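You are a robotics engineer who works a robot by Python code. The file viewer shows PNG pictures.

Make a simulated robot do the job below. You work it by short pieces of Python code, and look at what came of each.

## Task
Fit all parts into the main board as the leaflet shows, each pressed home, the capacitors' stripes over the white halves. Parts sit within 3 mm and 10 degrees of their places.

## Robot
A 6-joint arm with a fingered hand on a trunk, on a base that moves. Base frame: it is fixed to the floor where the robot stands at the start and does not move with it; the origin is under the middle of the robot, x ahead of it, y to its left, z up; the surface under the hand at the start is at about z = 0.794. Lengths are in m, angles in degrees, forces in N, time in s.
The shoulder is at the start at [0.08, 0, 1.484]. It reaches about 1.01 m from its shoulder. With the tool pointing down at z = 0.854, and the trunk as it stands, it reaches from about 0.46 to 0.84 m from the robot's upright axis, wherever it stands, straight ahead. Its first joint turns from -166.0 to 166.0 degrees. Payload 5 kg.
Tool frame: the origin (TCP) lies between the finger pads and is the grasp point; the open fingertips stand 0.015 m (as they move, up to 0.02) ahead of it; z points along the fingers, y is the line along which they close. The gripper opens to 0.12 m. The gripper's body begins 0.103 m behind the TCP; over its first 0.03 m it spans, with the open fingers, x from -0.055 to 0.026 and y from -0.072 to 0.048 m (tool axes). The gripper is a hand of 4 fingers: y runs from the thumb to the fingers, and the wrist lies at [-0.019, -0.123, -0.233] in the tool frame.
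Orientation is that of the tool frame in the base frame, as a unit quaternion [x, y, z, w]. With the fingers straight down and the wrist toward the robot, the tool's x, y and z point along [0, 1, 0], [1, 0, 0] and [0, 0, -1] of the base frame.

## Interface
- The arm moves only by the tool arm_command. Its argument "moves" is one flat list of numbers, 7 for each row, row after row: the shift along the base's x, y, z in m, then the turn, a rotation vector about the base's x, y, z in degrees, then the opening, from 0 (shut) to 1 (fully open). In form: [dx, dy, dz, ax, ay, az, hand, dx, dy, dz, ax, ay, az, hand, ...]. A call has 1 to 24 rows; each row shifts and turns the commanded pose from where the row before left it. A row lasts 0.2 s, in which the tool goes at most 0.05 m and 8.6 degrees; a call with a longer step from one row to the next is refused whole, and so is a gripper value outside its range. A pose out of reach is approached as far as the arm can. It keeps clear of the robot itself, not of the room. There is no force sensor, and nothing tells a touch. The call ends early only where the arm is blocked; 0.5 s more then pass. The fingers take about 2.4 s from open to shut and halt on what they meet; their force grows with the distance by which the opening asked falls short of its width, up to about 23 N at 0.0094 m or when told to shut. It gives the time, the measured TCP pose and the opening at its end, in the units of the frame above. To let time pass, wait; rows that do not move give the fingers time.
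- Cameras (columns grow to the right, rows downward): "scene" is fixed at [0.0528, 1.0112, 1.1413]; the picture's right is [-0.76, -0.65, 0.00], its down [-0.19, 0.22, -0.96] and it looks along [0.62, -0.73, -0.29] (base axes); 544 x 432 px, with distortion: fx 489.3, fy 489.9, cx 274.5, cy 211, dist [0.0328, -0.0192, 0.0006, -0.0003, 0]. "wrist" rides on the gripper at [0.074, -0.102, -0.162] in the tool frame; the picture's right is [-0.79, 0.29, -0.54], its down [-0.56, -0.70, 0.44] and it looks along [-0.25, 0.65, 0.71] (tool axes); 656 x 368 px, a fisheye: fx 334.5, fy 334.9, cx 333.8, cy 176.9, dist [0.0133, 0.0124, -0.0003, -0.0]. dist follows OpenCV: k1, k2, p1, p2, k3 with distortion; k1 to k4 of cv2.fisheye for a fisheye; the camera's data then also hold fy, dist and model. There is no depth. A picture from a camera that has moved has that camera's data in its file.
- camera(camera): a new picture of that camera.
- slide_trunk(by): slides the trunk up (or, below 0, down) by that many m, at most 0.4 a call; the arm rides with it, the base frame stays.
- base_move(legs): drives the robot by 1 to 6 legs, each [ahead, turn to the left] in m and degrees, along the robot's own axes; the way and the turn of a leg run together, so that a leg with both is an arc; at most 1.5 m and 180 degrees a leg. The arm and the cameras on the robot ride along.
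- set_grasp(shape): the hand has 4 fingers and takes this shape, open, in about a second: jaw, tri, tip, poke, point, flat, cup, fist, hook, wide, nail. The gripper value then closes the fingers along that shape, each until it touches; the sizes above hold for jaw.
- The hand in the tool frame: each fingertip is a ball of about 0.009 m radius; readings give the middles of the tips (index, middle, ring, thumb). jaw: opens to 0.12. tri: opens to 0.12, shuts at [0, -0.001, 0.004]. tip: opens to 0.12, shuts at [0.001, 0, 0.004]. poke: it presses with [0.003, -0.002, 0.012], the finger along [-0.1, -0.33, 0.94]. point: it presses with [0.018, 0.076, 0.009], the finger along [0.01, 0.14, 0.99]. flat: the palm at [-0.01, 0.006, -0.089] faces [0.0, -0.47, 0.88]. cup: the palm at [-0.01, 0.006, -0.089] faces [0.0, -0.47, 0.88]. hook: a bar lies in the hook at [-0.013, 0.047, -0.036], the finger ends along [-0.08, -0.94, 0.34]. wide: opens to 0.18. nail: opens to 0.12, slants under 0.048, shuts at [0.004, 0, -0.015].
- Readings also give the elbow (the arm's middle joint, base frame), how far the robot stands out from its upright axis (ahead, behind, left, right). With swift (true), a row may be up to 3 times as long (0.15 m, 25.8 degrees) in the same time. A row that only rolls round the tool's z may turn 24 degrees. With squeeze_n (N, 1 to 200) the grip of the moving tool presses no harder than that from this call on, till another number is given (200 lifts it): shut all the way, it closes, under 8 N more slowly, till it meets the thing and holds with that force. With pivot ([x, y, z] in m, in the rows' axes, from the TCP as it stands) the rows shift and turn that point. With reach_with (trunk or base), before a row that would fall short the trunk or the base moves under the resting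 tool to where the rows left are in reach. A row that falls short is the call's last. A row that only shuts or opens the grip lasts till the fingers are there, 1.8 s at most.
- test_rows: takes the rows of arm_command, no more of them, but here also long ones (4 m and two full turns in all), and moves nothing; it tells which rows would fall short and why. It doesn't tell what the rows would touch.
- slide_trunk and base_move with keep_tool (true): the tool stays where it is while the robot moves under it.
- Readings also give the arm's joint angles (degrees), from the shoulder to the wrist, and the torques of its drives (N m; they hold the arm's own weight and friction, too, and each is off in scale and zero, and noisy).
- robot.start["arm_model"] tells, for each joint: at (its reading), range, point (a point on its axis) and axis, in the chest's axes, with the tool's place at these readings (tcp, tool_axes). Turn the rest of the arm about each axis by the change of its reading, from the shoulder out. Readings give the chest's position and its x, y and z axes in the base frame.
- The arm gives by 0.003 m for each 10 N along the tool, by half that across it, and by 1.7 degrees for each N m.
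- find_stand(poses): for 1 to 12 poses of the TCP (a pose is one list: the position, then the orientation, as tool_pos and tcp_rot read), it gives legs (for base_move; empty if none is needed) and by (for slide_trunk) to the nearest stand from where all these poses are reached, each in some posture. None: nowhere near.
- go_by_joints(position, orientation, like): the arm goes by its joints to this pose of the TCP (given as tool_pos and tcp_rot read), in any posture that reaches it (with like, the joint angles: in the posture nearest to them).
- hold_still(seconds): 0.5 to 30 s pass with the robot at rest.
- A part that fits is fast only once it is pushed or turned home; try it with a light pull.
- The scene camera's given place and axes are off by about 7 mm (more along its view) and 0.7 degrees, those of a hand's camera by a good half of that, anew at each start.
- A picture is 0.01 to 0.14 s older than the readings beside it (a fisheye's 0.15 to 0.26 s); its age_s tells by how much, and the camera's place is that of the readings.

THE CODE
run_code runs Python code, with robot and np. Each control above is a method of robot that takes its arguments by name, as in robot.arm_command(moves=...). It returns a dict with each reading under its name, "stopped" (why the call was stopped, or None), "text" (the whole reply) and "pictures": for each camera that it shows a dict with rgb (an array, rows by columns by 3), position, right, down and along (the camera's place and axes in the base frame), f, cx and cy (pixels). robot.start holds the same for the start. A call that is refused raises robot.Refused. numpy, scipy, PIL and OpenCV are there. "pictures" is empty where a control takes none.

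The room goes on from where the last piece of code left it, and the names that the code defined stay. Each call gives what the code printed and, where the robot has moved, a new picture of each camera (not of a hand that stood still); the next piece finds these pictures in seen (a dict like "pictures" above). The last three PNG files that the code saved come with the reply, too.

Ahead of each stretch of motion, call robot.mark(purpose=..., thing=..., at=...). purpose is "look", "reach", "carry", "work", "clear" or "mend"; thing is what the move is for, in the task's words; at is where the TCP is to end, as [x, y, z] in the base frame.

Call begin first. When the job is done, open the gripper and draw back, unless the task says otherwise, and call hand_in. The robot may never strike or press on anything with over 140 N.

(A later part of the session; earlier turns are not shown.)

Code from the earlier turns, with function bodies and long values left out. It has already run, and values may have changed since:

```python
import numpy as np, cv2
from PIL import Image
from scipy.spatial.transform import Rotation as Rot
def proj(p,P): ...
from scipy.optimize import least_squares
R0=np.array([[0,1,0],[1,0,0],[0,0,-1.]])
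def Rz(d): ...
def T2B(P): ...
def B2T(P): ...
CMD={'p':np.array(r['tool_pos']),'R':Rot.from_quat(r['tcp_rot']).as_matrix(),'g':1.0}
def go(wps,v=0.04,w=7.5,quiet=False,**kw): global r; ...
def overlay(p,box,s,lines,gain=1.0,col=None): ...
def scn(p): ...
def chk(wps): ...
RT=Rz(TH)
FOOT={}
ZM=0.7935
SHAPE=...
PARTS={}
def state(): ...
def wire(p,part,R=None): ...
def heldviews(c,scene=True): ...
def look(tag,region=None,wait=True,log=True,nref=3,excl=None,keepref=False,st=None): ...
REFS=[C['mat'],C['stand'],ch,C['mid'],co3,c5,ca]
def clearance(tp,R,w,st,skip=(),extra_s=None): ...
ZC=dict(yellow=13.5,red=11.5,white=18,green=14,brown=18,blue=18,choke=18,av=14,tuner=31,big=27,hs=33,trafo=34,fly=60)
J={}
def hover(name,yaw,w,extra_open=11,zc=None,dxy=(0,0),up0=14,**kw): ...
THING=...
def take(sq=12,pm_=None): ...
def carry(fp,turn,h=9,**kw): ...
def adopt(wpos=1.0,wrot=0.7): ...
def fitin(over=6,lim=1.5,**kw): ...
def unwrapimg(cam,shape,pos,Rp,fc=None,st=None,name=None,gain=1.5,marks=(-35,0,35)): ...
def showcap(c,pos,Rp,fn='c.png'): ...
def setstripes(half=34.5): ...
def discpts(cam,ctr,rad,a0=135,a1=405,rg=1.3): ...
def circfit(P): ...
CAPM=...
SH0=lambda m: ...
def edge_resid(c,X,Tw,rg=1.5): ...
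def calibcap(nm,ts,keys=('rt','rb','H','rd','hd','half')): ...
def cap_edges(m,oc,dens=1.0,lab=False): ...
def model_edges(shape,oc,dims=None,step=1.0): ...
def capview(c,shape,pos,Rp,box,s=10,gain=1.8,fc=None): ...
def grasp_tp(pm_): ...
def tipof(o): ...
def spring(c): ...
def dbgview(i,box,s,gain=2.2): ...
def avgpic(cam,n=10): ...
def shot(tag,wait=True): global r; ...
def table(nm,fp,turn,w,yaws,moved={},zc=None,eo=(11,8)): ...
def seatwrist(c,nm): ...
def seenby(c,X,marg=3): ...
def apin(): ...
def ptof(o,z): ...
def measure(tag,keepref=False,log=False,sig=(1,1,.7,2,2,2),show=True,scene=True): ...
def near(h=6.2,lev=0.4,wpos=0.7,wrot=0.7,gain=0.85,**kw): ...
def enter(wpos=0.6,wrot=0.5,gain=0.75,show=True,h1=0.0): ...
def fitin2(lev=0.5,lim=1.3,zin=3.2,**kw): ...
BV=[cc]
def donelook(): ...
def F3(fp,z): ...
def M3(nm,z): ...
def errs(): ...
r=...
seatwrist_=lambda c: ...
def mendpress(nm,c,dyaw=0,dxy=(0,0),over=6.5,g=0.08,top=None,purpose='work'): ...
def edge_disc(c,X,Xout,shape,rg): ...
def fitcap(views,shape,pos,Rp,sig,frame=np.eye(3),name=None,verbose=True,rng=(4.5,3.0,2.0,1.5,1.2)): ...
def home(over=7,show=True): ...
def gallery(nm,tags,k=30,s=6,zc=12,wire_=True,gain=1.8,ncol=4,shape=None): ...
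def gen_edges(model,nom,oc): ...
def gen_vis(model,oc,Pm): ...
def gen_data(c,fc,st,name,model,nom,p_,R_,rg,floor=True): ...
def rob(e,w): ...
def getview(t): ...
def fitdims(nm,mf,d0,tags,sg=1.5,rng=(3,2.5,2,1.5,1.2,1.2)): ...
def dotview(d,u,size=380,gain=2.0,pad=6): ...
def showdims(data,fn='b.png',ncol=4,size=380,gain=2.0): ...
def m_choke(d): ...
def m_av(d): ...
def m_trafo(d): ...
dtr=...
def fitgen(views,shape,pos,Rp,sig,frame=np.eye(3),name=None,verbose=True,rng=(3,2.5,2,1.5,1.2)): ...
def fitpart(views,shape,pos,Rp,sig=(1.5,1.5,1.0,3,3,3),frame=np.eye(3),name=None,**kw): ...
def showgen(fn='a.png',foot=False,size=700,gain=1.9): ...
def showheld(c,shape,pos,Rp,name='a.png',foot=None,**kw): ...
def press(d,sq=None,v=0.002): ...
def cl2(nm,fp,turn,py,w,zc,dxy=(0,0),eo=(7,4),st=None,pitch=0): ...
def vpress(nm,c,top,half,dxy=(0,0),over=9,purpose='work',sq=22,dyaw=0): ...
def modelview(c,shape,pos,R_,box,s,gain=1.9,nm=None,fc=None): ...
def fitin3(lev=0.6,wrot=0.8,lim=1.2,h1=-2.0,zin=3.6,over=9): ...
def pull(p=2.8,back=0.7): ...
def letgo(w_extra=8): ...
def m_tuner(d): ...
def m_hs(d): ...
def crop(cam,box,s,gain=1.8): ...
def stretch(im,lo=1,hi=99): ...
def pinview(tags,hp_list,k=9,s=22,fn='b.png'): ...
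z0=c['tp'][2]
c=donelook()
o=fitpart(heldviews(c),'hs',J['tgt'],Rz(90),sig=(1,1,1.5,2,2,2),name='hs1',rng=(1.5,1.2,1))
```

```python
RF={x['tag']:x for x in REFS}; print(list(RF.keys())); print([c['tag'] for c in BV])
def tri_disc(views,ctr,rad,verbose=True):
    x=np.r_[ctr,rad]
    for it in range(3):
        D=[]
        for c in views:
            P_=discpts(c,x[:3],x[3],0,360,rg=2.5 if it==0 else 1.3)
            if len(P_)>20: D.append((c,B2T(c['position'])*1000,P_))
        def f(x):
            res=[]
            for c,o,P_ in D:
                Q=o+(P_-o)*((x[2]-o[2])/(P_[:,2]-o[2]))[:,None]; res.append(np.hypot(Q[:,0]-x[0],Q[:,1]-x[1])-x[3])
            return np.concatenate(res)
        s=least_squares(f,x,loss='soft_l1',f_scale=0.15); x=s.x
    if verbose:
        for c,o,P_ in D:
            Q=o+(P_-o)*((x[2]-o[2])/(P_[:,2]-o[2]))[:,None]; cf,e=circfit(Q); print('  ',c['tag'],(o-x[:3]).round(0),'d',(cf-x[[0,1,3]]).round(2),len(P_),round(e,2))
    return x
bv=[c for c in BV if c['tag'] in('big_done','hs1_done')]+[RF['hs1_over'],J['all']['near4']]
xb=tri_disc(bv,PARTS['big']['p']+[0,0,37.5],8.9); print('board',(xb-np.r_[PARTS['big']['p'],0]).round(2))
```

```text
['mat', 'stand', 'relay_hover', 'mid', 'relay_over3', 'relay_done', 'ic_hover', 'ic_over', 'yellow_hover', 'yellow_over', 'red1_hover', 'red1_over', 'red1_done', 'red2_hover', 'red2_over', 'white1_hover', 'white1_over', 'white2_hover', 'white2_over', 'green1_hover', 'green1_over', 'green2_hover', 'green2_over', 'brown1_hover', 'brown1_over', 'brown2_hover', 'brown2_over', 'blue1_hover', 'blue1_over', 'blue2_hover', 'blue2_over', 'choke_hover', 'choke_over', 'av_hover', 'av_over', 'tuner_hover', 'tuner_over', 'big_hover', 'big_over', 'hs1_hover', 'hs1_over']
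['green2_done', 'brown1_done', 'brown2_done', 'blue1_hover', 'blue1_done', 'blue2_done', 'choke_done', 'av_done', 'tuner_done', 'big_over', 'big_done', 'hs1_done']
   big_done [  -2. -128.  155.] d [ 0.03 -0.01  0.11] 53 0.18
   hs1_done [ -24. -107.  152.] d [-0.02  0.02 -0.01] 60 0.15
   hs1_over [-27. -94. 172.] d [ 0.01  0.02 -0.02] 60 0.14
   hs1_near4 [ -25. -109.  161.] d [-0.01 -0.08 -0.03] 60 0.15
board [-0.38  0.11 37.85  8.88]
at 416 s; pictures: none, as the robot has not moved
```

```python
print({k:v['p'].round(1) for k,v in PARTS.items() if k in('big','hs2','trafo','fly')}); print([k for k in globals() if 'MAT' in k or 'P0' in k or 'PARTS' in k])
c=RF['big_hover']; print(c['tp'])
pm_=np.array([c['tp'][0],c['tp'][1],ZM*1000])
o=fitpart(heldviews(c,False),'big',pm_,np.eye(3),sig=(2,2,.2,.2,.2,1),name='big'); pm_=o[0]; print(pm_)
mv=[RF[t] for t in ['mat','green2_hover','big_hover','choke_hover','blue2_hover','brown2_hover','av_hover','tuner_hover']]
xm=tri_disc(mv,pm_+[0,0,37],8.9); print('mat',(xm-np.r_[pm_[:2],ZM*1000,0]).round(2))
# scene vertical position of disc centroid
def disc_centroid(s_,ctr):
    u=proj(s_,T2B(ctr/1000))[0]; k=9; u0=u.round().astype(int); im=s_['rgb'][u0[1]-6:u0[1]+7,u0[0]-k:u0[0]+k+1].astype(float).min(2)
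    lo,hi=np.percentile(im,15),np.percentile(im,93); m=np.clip((im-lo)/(hi-lo),0,1); yy,xx=np.mgrid[:13,:2*k+1]
    ell=(((xx-k-(u-u0)[0])/8.2)**2+((yy-6-(u-u0)[1])/4.6)**2)<1; m=np.clip((m-0.35)/0.65,0,1)*ell
    return np.array([(m*xx).sum(),(m*yy).sum()])/m.sum()+u0-[k,6]-u
for t in ['hs1_over']: print(t,disc_centroid(scn(RF[t]['scene']),PARTS['big']['p']+[0,0,37.16]))
print(disc_centroid(scn(BV[-1]['scene']),PARTS['big']['p']+[0,0,37.16]))
for t in ['relay_over3','yellow_over','blue2_over','choke_over']: print(t,disc_centroid(scn(RF[t]['scene']),xm[:3]))
```

```text
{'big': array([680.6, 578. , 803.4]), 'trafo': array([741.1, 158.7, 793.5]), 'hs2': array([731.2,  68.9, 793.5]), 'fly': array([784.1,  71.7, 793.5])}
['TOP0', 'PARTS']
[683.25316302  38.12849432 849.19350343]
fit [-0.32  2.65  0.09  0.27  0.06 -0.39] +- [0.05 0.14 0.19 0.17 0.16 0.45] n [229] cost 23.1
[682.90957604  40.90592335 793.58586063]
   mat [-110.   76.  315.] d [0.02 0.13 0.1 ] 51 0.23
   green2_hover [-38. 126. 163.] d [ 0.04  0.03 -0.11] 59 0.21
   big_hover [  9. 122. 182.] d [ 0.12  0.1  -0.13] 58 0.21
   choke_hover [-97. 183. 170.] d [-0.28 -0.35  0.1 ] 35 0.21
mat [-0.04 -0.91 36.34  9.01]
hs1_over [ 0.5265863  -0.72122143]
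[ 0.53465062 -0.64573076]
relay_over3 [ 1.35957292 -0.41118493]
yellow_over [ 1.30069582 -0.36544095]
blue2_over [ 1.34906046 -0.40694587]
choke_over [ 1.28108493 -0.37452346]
at 416 s; pictures: none, as the robot has not moved
```

```python
c=BV[-1]; print(c['tips'],CMD['yaw'], np.degrees(np.arctan2(*(c['tR']@R0.T)[[1,0],0])))
st=state()
for yaw in (88,70,50,30,0):
    tp=PARTS['big']['p']+[0,0,46]-Rz(yaw)@R0@[0.8,-0.5,4.3]
    print(yaw,clearance(tp,Rz(yaw)@R0,0,st,('big',),None))
```

```text
[[0.003, 0.019, 0.0056], [-0.0116, -0.0042, -0.0605], [-0.0324, -0.0079, -0.067], [0.0002, -0.02, 0.0027]] 92.17332796035863 89.09746787359798
88 (22.8, 'blue2')
70 (21.8, 'hs1')
50 (18.4, 'hs1')
30 (14.8, 'hs1')
0 (12.3, 'hs1')
at 416 s; pictures: none, as the robot has not moved
```

```python
c=BV[-1]; dy=-8; R1=RT@Rz(dy)@RT.T@CMD['R']; Rh=RT@Rz(dy/2)@RT.T@CMD['R']; tR=Rz(dy)@c['tR']
tp=PARTS['big']['p']+[0,0,37.5+9]-tR@[0.8,-0.5,4.3]; d=tp-c['tp']; p0_=B2T(CMD['p']); print(d)
robot.mark(purpose='work',thing=THING['big'],at=[float(x) for x in T2B(tp/1000)])
W=[(p0_+np.array([-3,0,d[2]+1])/1000,CMD['R'],CMD['g'],0.009),(p0_+np.array([-14,0,d[2]+9])/1000,CMD['R'],CMD['g'],0.012),(p0_+np.r_[d[0]*0.65,d[1]*0.6,d[2]+11]/1000,Rh,0.05,0.009),(p0_+np.r_[d[:2],d[2]+6]/1000,R1,0,0.007),(p0_+np.r_[d[:2],d[2]+3]/1000,R1,0,0.002)]
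assert chk(W); go(W,quiet=True,squeeze_n=22); CMD['yaw']+=dy
c1=look('big_above',log=False); print((c1['tp']-tp).round(2),c1['tips'][0],c1['tips'][3]); free=c1['tp'][2]-B2T(c1['cmd'][0])[2]*1000
print(disc_centroid(scn(c1['scene']),PARTS['big']['p']+[0,0,37.16]))
```

```text
[-52.65549415   0.65650171  17.32758854]
ik ok True lo [ -8.  21.   0.  49.  37. -85. -87.] hi [ -7.  35.   0.  76.  40. -80. -71.]
big_above ncc 0.92 n 12178 last 0.03 tool [681.15 577.98 858.06] vis-cmd [ 4.8   2.99 -0.45] deg [0.31 0.09 0.52]
[-0.28 -0.2   3.85] [0.0043, 0.0043, 0.0046] [-0.001, -0.0074, 0.0033]
[ 1.03806098 -0.38213886]
at 420 s; pictures: scene, wrist
```

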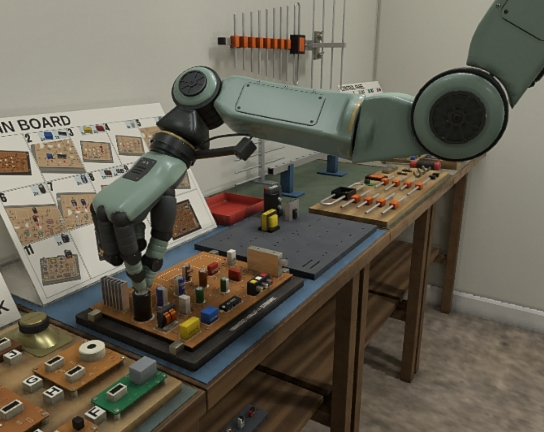

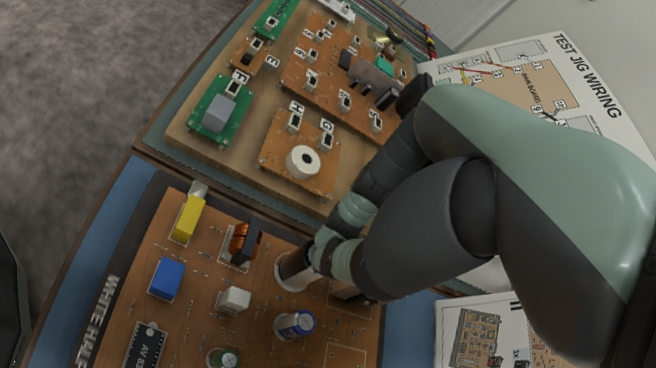

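```python
press([0,0.3,-(3.85+11)],v=0.003)
c2=look('big_top',log=False); print((c2['tp']-tp).round(2),c2['tips'][0],c2['tips'][3],'spring',c2['tp'][2]-B2T(c2['cmd'][0])[2]*1000-free,r['joint torques'])
ims=[]
for cc in (BV[-1],c1,c2):
    s_=scn(cc['scene']); v=proj(s_,T2B((PARTS['big']['p']+[0,0,20])/1000))[0].round().astype(int); box=(v[0]-18,v[1]-26,v[0]+18,v[1]+22)
    ims.append(overlay(s_,box,14,wire(s_,PARTS['big']),2.0))
Image.fromarray(np.hstack(ims)).save('a.png')
```

```text
big_top ncc 0.92 n 12412 last 0.02 tool [681.18 577.6  854.78] vis-cmd [ 4.83  2.31 11.12] deg [ 0.12 -0.14  0.47]
[-0.25 -0.58  0.56] [0.0031, 0.0049, 0.0047] [-0.0002, -0.0076, 0.003] spring 11.565063183522739 [-0.44, 9.23, -2.99, 4.0, -0.73, 0.97, -0.19]
at 422 s; pictures: scene, wrist, a.png
```

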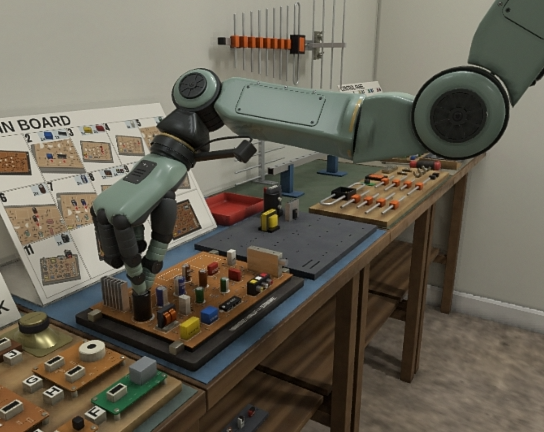

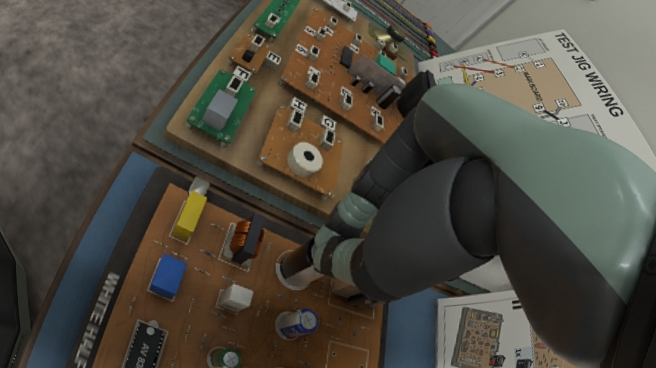

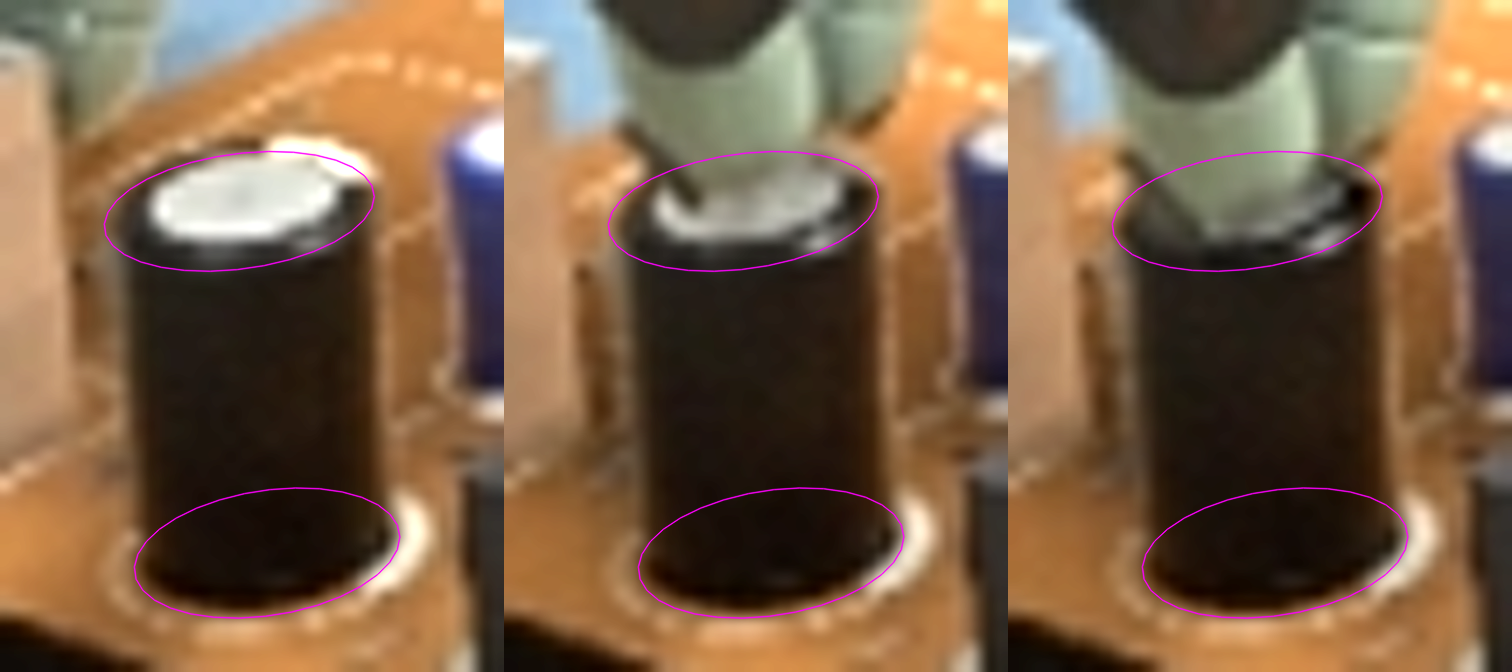

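```python
print(PARTS['hs2'], FOOT['hsR'])
c=hover('hs2',-91,41.9,extra_open=10,zc=32,dxy=(4,0),up0=26); showgen('a.png'); print(errs())
```

```text
{'shape': 'hs', 'p': array([731.18978527,  68.89374143, 793.5       ]), 'yaw': 0.0, 'on': 'mat'} [744.41392021 453.89918234  20.60192188  42.86032897]
h 873 rows 25 ends [-11.6, 10.0]
ik ok True lo [ -8.   7.   0.  59. -36. -84. -72.] hi [ 18.  32.   0.  99.  37. -69.  77.]
t 427.5 T [0.735  0.0667 0.8527] err mm [ 3.5  0.8 -1.6] deg [-0.13 -0.22  0.59] w 0.05 tau [1.12, 22.16, -2.92, 11.56, -1.0, 0.64, 0.06]
hs2_hover ncc 0.84 n 9586 last 0.29 tool [733.19  67.68 853.12] vis-cmd [ 1.66  1.77 -1.2 ] deg [ 0.04 -0.25  0.68]
fit [ 0.13 -0.09  0.27  0.17 -0.03  0.17] +- [0.07 0.1  0.17 0.13 0.13 0.14] n [659, 338] cost/w 0.43
part [731.34  68.88 793.77] map [731.19  68.89 793.5 ]
(array([ 3.3,  0.7, -1.6]), array([-0.13, -0.22,  0.59]), [17.7, 31.9, 0.0, 59.2, -36.0, -81.2, 76.7], [0.7153, 0.1809, 0.8527])
at 428 s; pictures: scene, wrist, a.png
```

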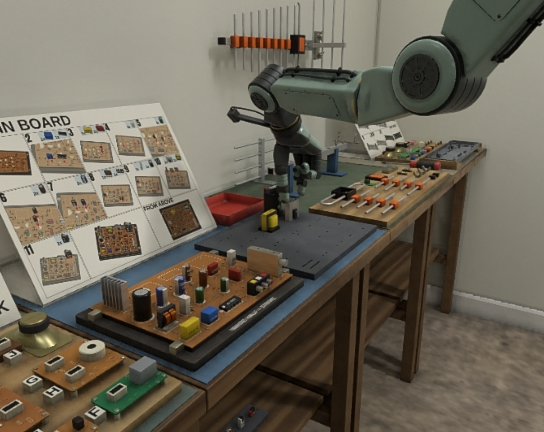

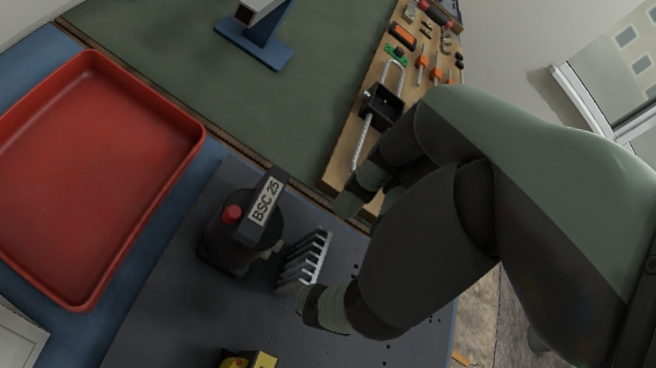

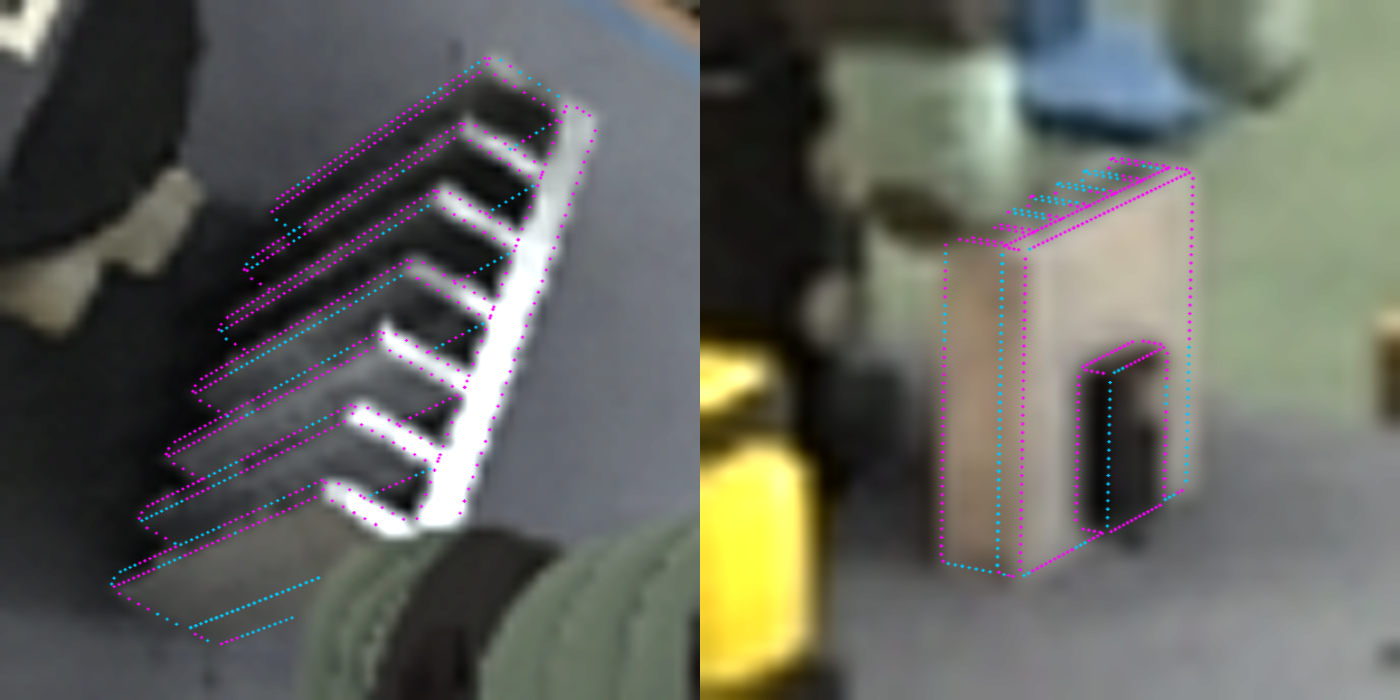

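```python
print(c['tips'][0],c['tips'][3]); 
for i in (0,3): print((c['tp']+c['tR']@(np.array(c['tips'][i])*1000)-J['pm']).round(1))
print(np.degrees(np.arctan2(*(c['tR']@R0.T)[[1,0],0])))
for nm in ['tuner_hover','choke_hover','big_hover','av_hover']: print(nm,RF[nm]['tips'][0],RF[nm]['tips'][3])
print([ (x['tag'],x['tips'][0],x['tips'][3]) for x in BV])
```

```text
[-0.0001, 0.0349, 0.0044] [0.0006, -0.0362, 0.003]
[  1.6 -36.1  54.9]
[ 2.7 35.  56.4]
-90.31829453772329
tuner_hover [0.002, 0.0202, 0.0049] [0.0, -0.0224, 0.003]
choke_hover [0.0011, 0.0215, 0.0055] [0.0004, -0.0233, 0.0029]
big_hover [0.0008, 0.0265, 0.005] [-0.0005, -0.0278, 0.0028]
av_hover [-0.0004, 0.0357, 0.0052] [0.0004, -0.0371, 0.0039]
[('green2_done', [0.0017, 0.0186, 0.0039], [-0.0003, -0.0201, 0.0036]), ('brown1_done', [0.0023, 0.0194, 0.0054], [0.0001, -0.0208, 0.0032]), ('brown2_done', [0.0007, 0.0186, 0.0045], [0.0001, -0.0205, 0.0031]), ('blue1_hover', [0.0013, 0.022, 0.0048], [0.0003, -0.0239, 0.003]), ('blue1_done', [0.0012, 0.0207, 0.0037], [-0.0003, -0.0218, 0.003]), ('blue2_done', [0.0024, 0.0206, 0.0052], [0.0004, -0.0233, 0.0029]), ('choke_done', [0.0022, 0.0179, 0.0047], [0.0007, -0.0205, 0.0027]), ('av_done', [-0.0003, 0.0341, 0.0054], [-0.0001, -0.0354, 0.0027]), ('tuner_done', [0.0021, 0.02, 0.0049], [0.0006, -0.021, 0.0036]), ('big_over', [0.0015, 0.0182, 0.0052], [0.0, -0.0203, 0.0032]), ('big_done', [0.0011, 0.0241, 0.0053], [0.0, -0.0255, 0.0033]), ('hs1_done', [0.003, 0.019, 0.0056], [0.0002, -0.02, 0.0027])]
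at 428 s; pictures: none, as the robot has not moved
```

```python
J['dxy']=np.array([4.9,0.0]); c=take(18)
for i in (0,3): print((c['tp']+c['tR']@(np.array(c['tips'][i])*1000)-J['pm']).round(1))
showgen('a.png')
```

```text
corr [  1.2   0.4 -23.1]
t 430.8 grip w 0.0375 tips [0.0016, 0.0254, 0.0035] [0.0002, -0.0287, 0.003] err [ 2.4 -0.4 -0.9] None
hs2_grip ncc 0.96 n 13117 last 0.01 tool [733.84  68.17 829.97] vis-cmd [ 1.15  1.83 -1.23] deg [ 0.02 -0.22  0.69]
fit [ 0.09  0.49  0.32  0.28 -1.    0.84] +- [0.08 0.12 0.18 0.18 0.17 0.17] n [531, 238] cost/w 0.40
in hand [-2.16 -1.32 36.15]
[  4.1 -26.1  33. ]
[ 2.9 28.  33.5]
at 431 s; pictures: scene, wrist, a.png
```

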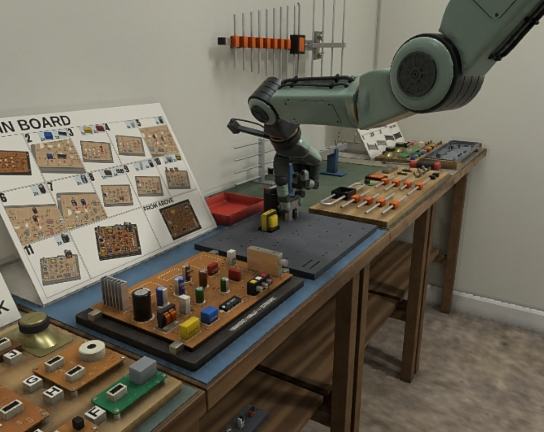

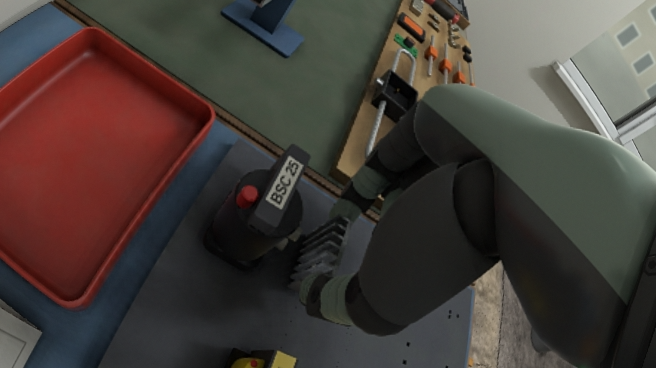

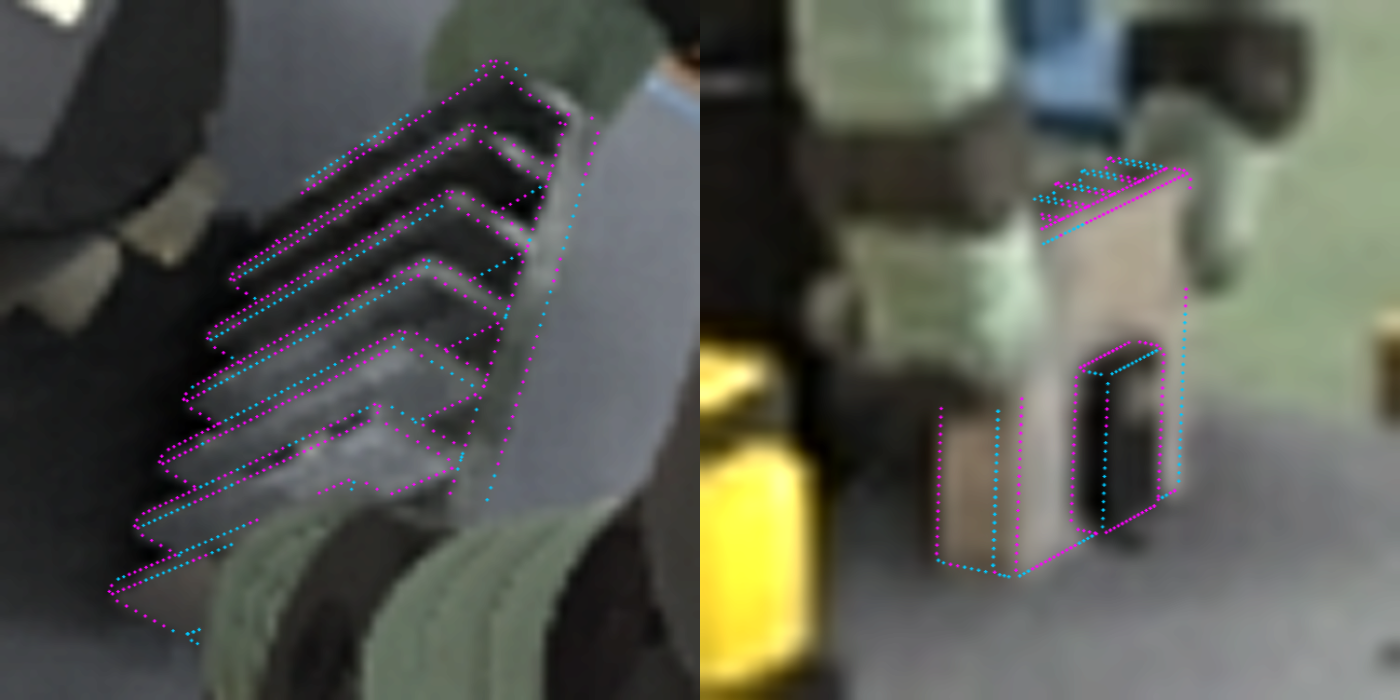

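```python
c=carry('hsR',0,9); print(errs())
```

```text
h 885 rows 17 ends [12.8, 22.1]
ik ok True lo [ -19.   28.    0.   48.  -37. -105.   75.] hi [ 18.  38.   0.  70. -34. -78. 110.]
t 434.6 T [0.7458 0.4524 0.8505] err mm [1.7 2.5 0.7] deg [-0.24 -0.09  0.64] w 0.0373 tau [0.99, 24.42, -2.89, 11.5, -1.11, -0.09, 0.17]
hs2_over ncc 0.94 n 6772 last 0.16 tool [745.04 452.8  848.59] vis-cmd [ 0.88  2.95 -1.2 ] deg [-0.05 -0.11  0.54]
fit [ 0.86 -0.67 -1.19 -0.75 -0.87  1.6 ] +- [0.05 0.07 0.11 0.16 0.16 0.14] n [593, 347] cost/w 0.36
pred [-1.45  0.21  9.05] fit [-1.    0.52 10.24] rot [-0.5 -0.  -1.1] top [-1.   0.9] tips [0.0016, 0.0254, 0.0035] [0.0012, -0.0286, 0.0033] tau [0.84, 23.73, -1.99, 10.6, -1.14, -0.19, 0.17]
(array([1.8, 2.8, 0.6]), array([-0.12, -0.1 ,  0.64]), [-19.4, 38.1, 0.0, 47.5, -34.7, -99.0, 110.0], [0.6659, 0.5639, 0.8504])
at 435 s; pictures: scene, wrist, a.png
```

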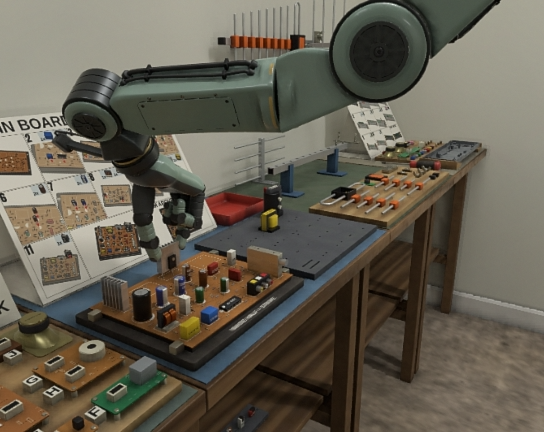

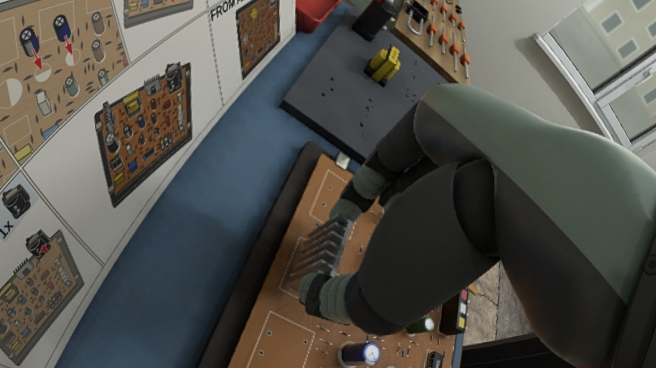

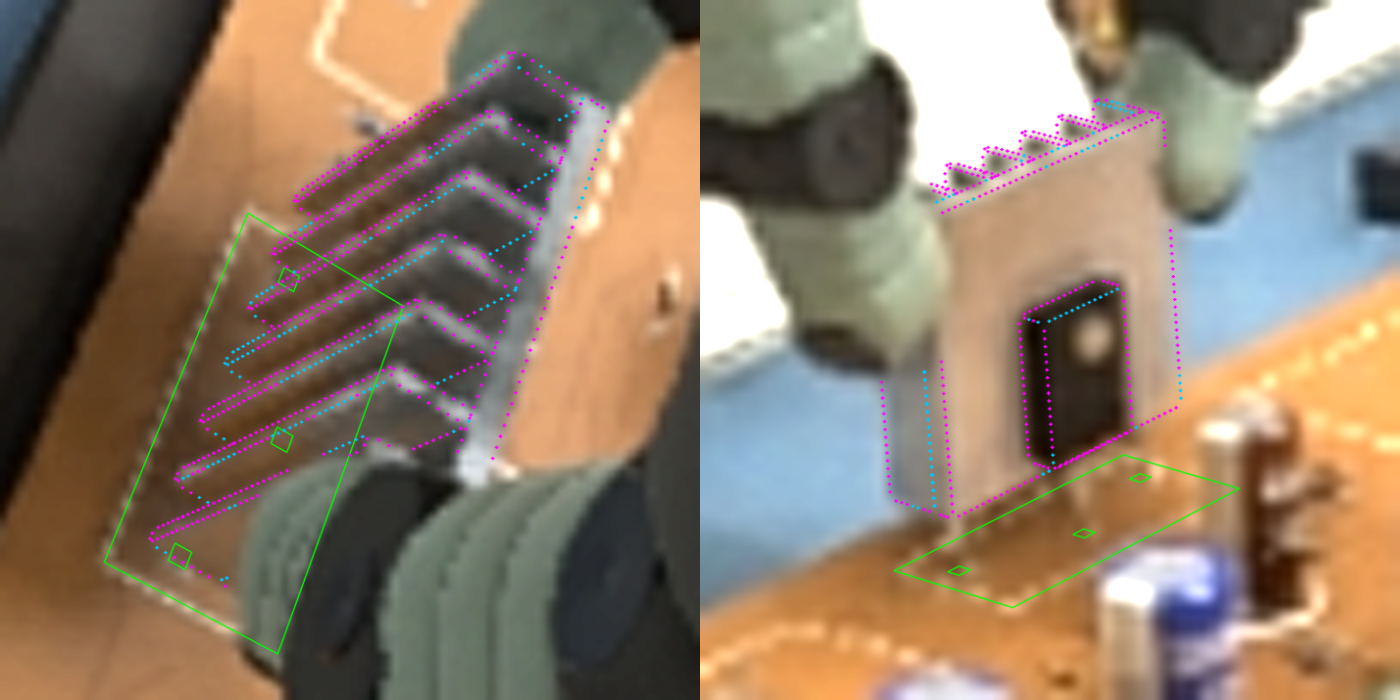

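```python
c=near(h=7.0,lev=0.6,wpos=0.9,wrot=0.9,gain=0.95)
HP=[('s',np.array([3.2,17,0])),('s',np.array([-2.55,0,0])),('s',np.array([3.2,-17,0]))]
pinview(['over','near'],HP)
```

```text
align [ 1.1  -0.61 -3.13] [0.3 0.1 0.9]
hs2_near ncc 0.99 n 8369 last 0.01 tool [746.26 452.02 845.83] vis-cmd [ 1.06  2.76 -0.83] deg [0.09 0.08 0.17]
fit [ 0.04  0.03 -0.07  0.07 -0.01  0.14] +- [0.05 0.08 0.11 0.16 0.14 0.14] n [615, 335] cost/w 0.37
pred [ 0.01 -0.05  7.38] fit [ 0.05 -0.05  7.44] rot [ 0.   0.2 -0.5] top [ 0.16 -0.07] tips [0.0016, 0.0254, 0.0035] [0.0012, -0.0286, 0.0033] tau [0.91, 23.43, -3.22, 10.35, -1.01, -0.14, 0.21]
at 436 s; pictures: scene, wrist, a.png, b.png
```

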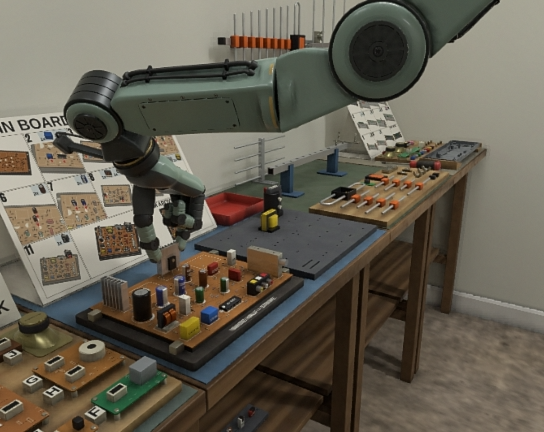

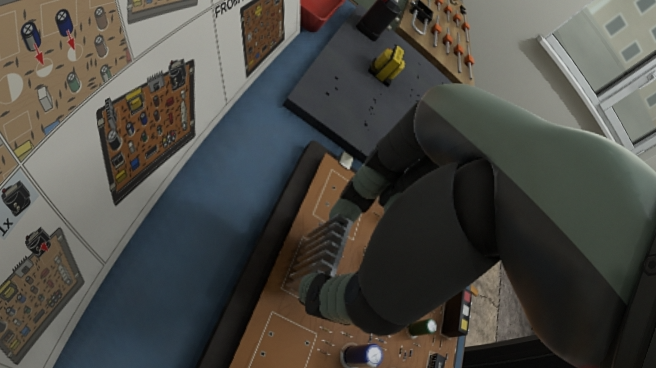

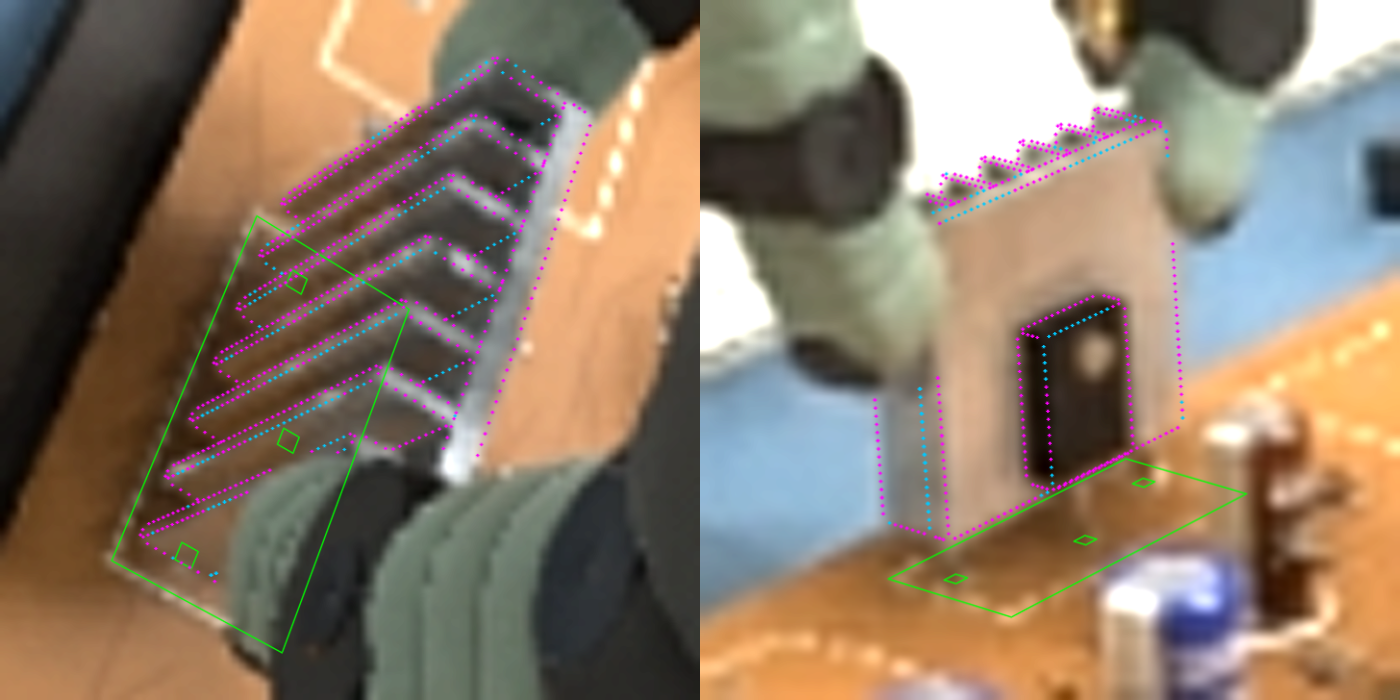

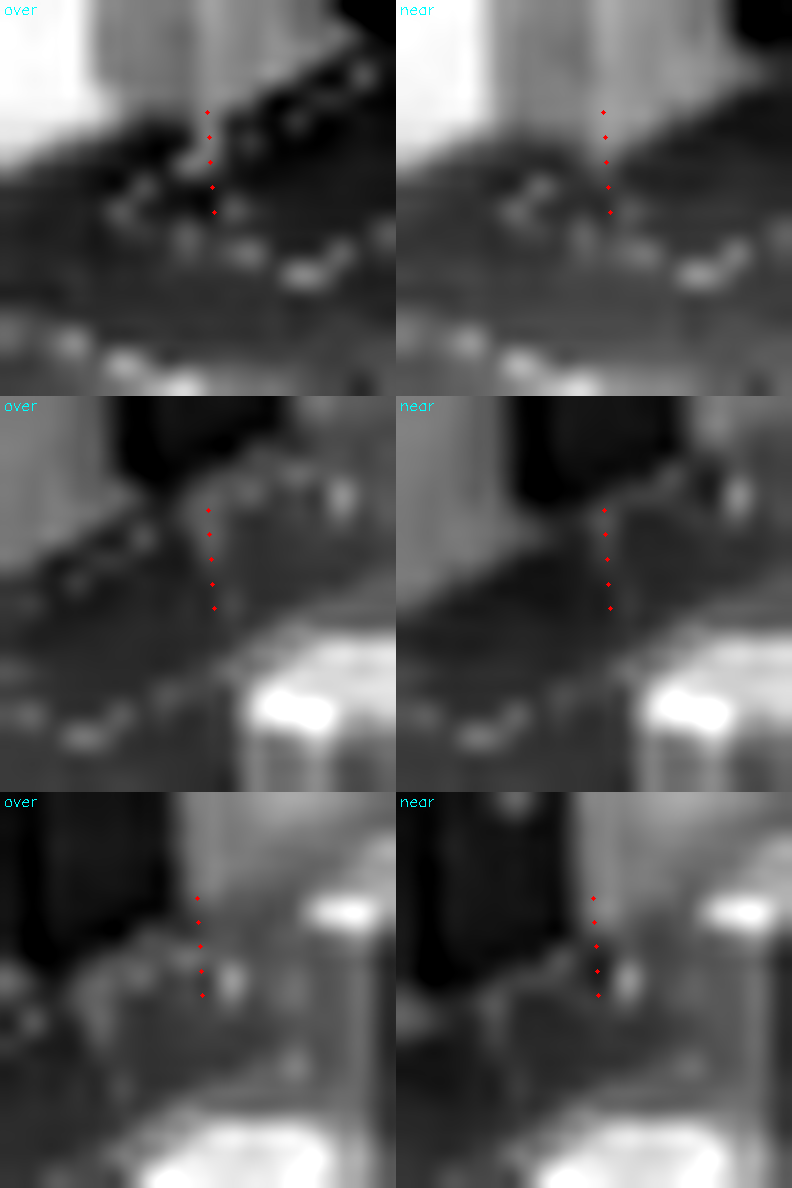

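```python
z=enter(wpos=0.9,wrot=0.9,h1=-0.5); J['cmd0']=B2T(CMD['p'])*1000
```

```text
last corr [-0.02  0.06 -0.7 ] [-0.  -0.   0.5]
hs2_in ncc 0.99 n 8096 last 0.02 tool [746.71 452.21 841.5 ] vis-cmd [1.52 2.9  2.78] deg [ 0.03 -0.14  0.1 ]
fit [ 0.11  0.15 -0.64  0.16 -0.51  0.17] +- [0.05 0.08 0.12 0.15 0.16 0.14] n [599, 321] cost/w 0.39
pred [0.61 0.09 3.11] fit [0.49 0.02 3.75] rot [ 0.1  0.4 -0.2] top [ 0.81 -0.07] tips [0.0016, 0.0254, 0.0035] [0.0012, -0.0286, 0.0033] tau [0.79, 19.66, -2.89, 7.54, -0.02, 0.02, 0.14]
entered to 3.1 spring 3.6
at 438 s; pictures: scene, wrist, a.png
```

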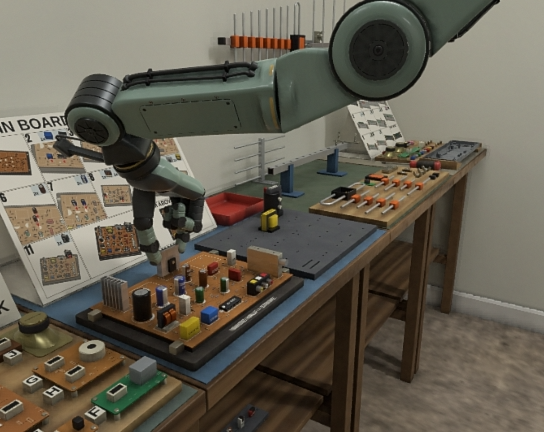

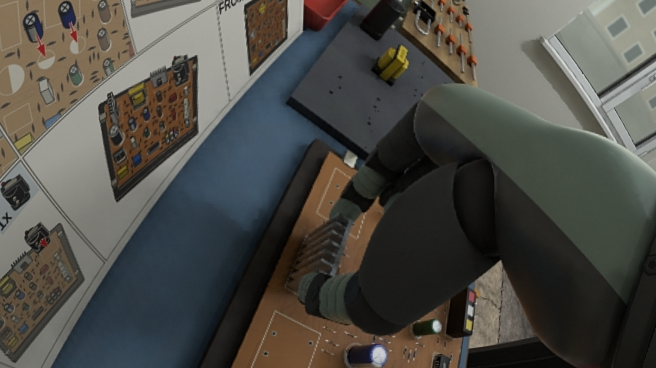

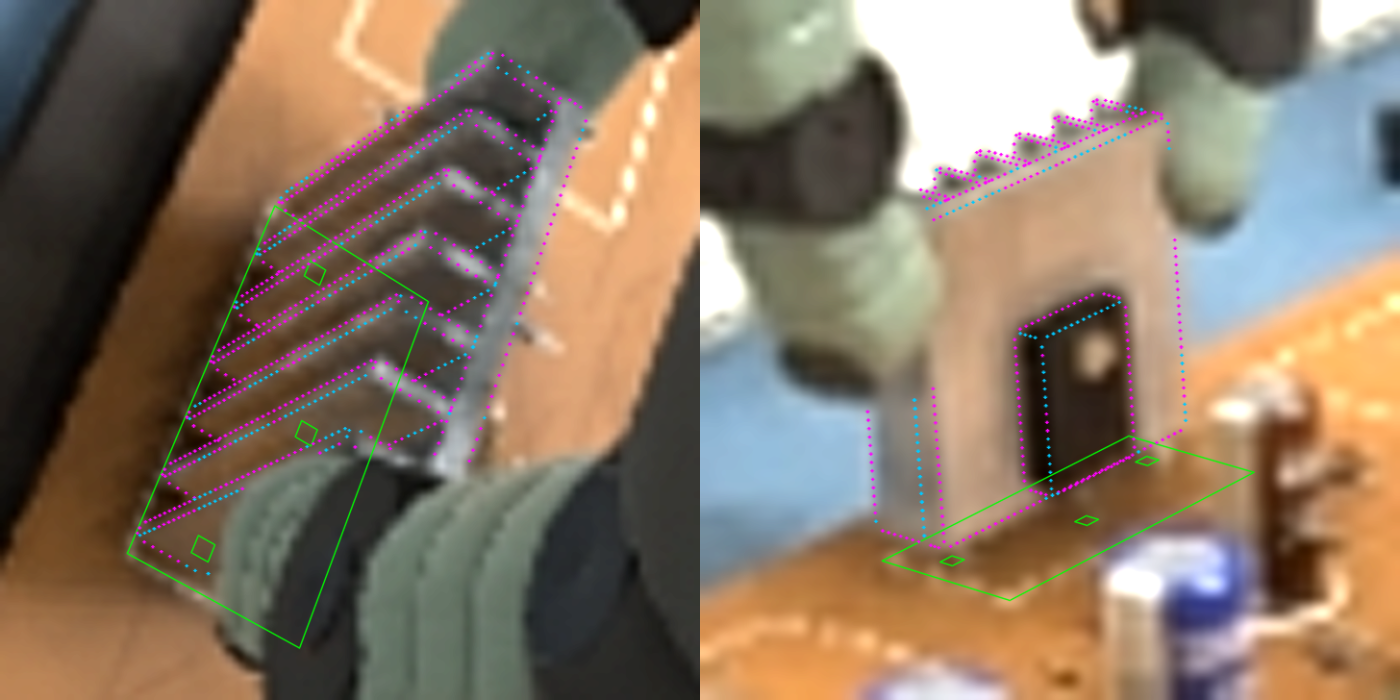

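```python
adopt(0.8,0.8)
press([-0.5,0,-(3.6+9-3.6)],sq=22); c=measure('home',sig=(.6,.6,1.5,2,2,1.5),show=False); print('spring',spring(c)); J['home']=c
if J['fit'][0][2]-J['tgt'][2]<0.9: c2=pull()
else: showgen('a.png',foot=True)
```

```text
hs2_home ncc 0.99 n 8170 last 0.01 tool [746.71 452.12 837.51] vis-cmd [2.01 2.81 7.79] deg [ 0.05 -0.31  0.01]
fit [-0.38  0.05 -0.73  0.26  0.15  0.03] +- [0.05 0.08 0.12 0.16 0.15 0.14] n [623, 319] cost/w 0.37
pred [ 0.61 -0.04 -0.38] fit [0.3  0.02 0.35] rot [ 0.4  0.  -0.3] top [ 0.32 -0.25] tips [0.0004, 0.0259, 0.0051] [0.0012, -0.0286, 0.0033] tau [1.38, 15.83, -2.43, 5.63, 0.55, 0.57, 0.0]
spring 8.618545237110538
hs2_pull ncc 0.99 n 8262 last 0.02 tool [745.85 451.86 838.98] vis-cmd [ 0.81  2.55 -2.16] deg [0.01 0.15 0.06]
fit [-0.01 -0.28  0.56  0.09  1.5  -0.07] +- [0.05 0.08 0.12 0.16 0.15 0.14] n [591, 292] cost/w 0.37
pred [-0.52 -0.33  1.1 ] fit [ 0.17 -0.    0.54] rot [ 0.2 -0.9 -0.2] top [-0.45 -0.12] tips [-0.0001, 0.0246, 0.004] [0.0012, -0.0286, 0.0033] tau [1.32, 26.47, -2.45, 11.75, -1.5, -0.09, 0.27]
pull: tool rose 1.47 spring -1.3
at 441 s; pictures: scene, wrist, a.png
```

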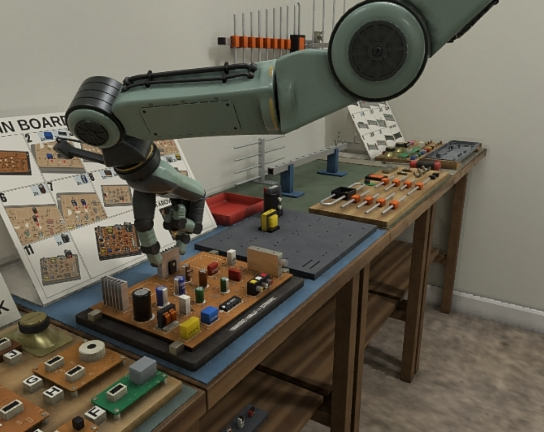

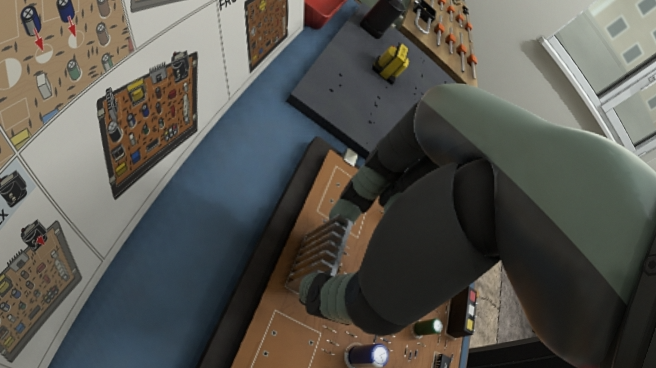

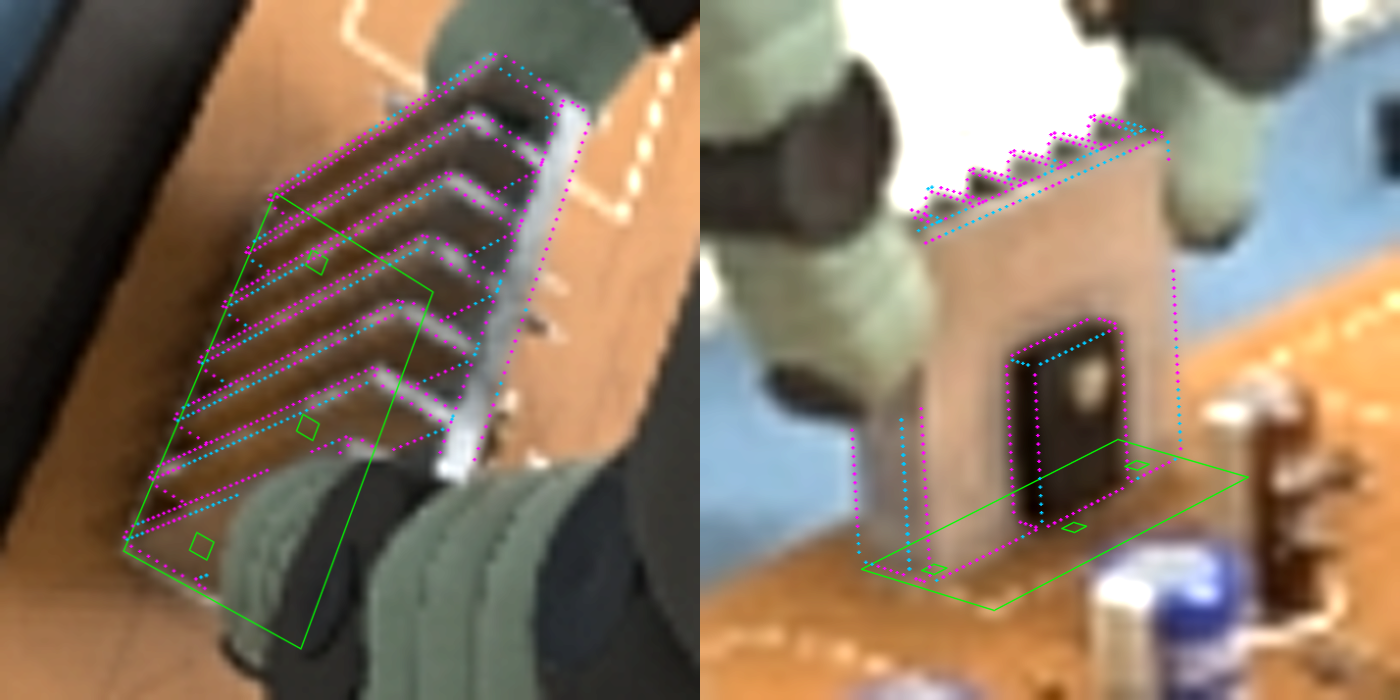

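```python
letgo(8); c=donelook()
o=fitpart(heldviews(c),'hs',J['tgt'],Rz(0),sig=(1,1,1.5,2,2,2),name='hs2',rng=(1.5,1.2,1)); print((o[0]-J['tgt']).round(2),np.degrees(Rot.from_matrix(o[1]).as_rotvec()).round(1))
RF={x['tag']:x for x in REFS}; RF['hs2_grip']=J['grip']; RF['hs2_done']=c
print(dtr, SHAPE['trafo'], SHAPE['fly'], ZC)
Image.fromarray(gallery('trafo',['mat','hs1_hover','tuner_hover','av_hover','choke_hover','brown1_hover','hs2_done','s:hs2_over'],k=44,s=5,zc=20,wire_=False,gain=1.6)).save('a.png')
```

```text
t 442.5 grip w 0.0516 tips [0.0004, 0.0341, 0.0052] [0.0, -0.0349, 0.0033] err [ 1.2  2.1 -0.2] None
hs2_done ncc 0.98 n 8452 last 0.04 tool [746.39 452.07 840.63] vis-cmd [ 1.35  2.76 -0.51] deg [0.12 0.06 0.16]
fit [-0.14 -0.16  0.35  0.41 -0.6  -0.04] +- [0.05 0.07 0.11 0.14 0.14 0.12] n [660, 363] cost/w 0.31
[0.14 0.03 0.35] [ 0.4 -0.6 -0. ]
{'bh': 0.18, 'bn': 33.69, 'bl': 34.24, 'H': 38.92, 'cn': 11.37, 'cl': 40.3, 'wn': 31.76, 'wl': 28.11, 'wr': 8.35, 'w0': 9.94, 'w1': 31.23} [('b', 0, 0, 0, 39.2, 11.6, 40.3, 1), ('b', 0, 0, 0, 3.5, 34, 34, 0), ('b', 0, 0, 9, 31.5, 31.8, 13, 0), ('b', 0, 0, 9, 31.5, 27, 24, 0), ('b', 0, 0, 9, 31.5, 20, 28, 0)] [('b', 0, 0, 0, 6, 40, 50, 0), ('c', 0, 3, 0, 59, 38, 38, 0), ('b', 0, -6, 18, 68, 14, 52, 0), ('b', -22, 0, 16, 48, 12, 10, 0), ('c', 11, 10, 58, 68, 10, 10, 0)] {'yellow': 13.5, 'red': 12.5, 'white': 17, 'green': 14, 'brown': 18, 'blue': 18, 'choke': 14.7, 'av': 15, 'tuner': 28, 'big': 29, 'hs': 33.5, 'trafo': 34, 'fly': 60, 'hsbox': 33.5}
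at 442 s; pictures: scene, wrist, a.png
```

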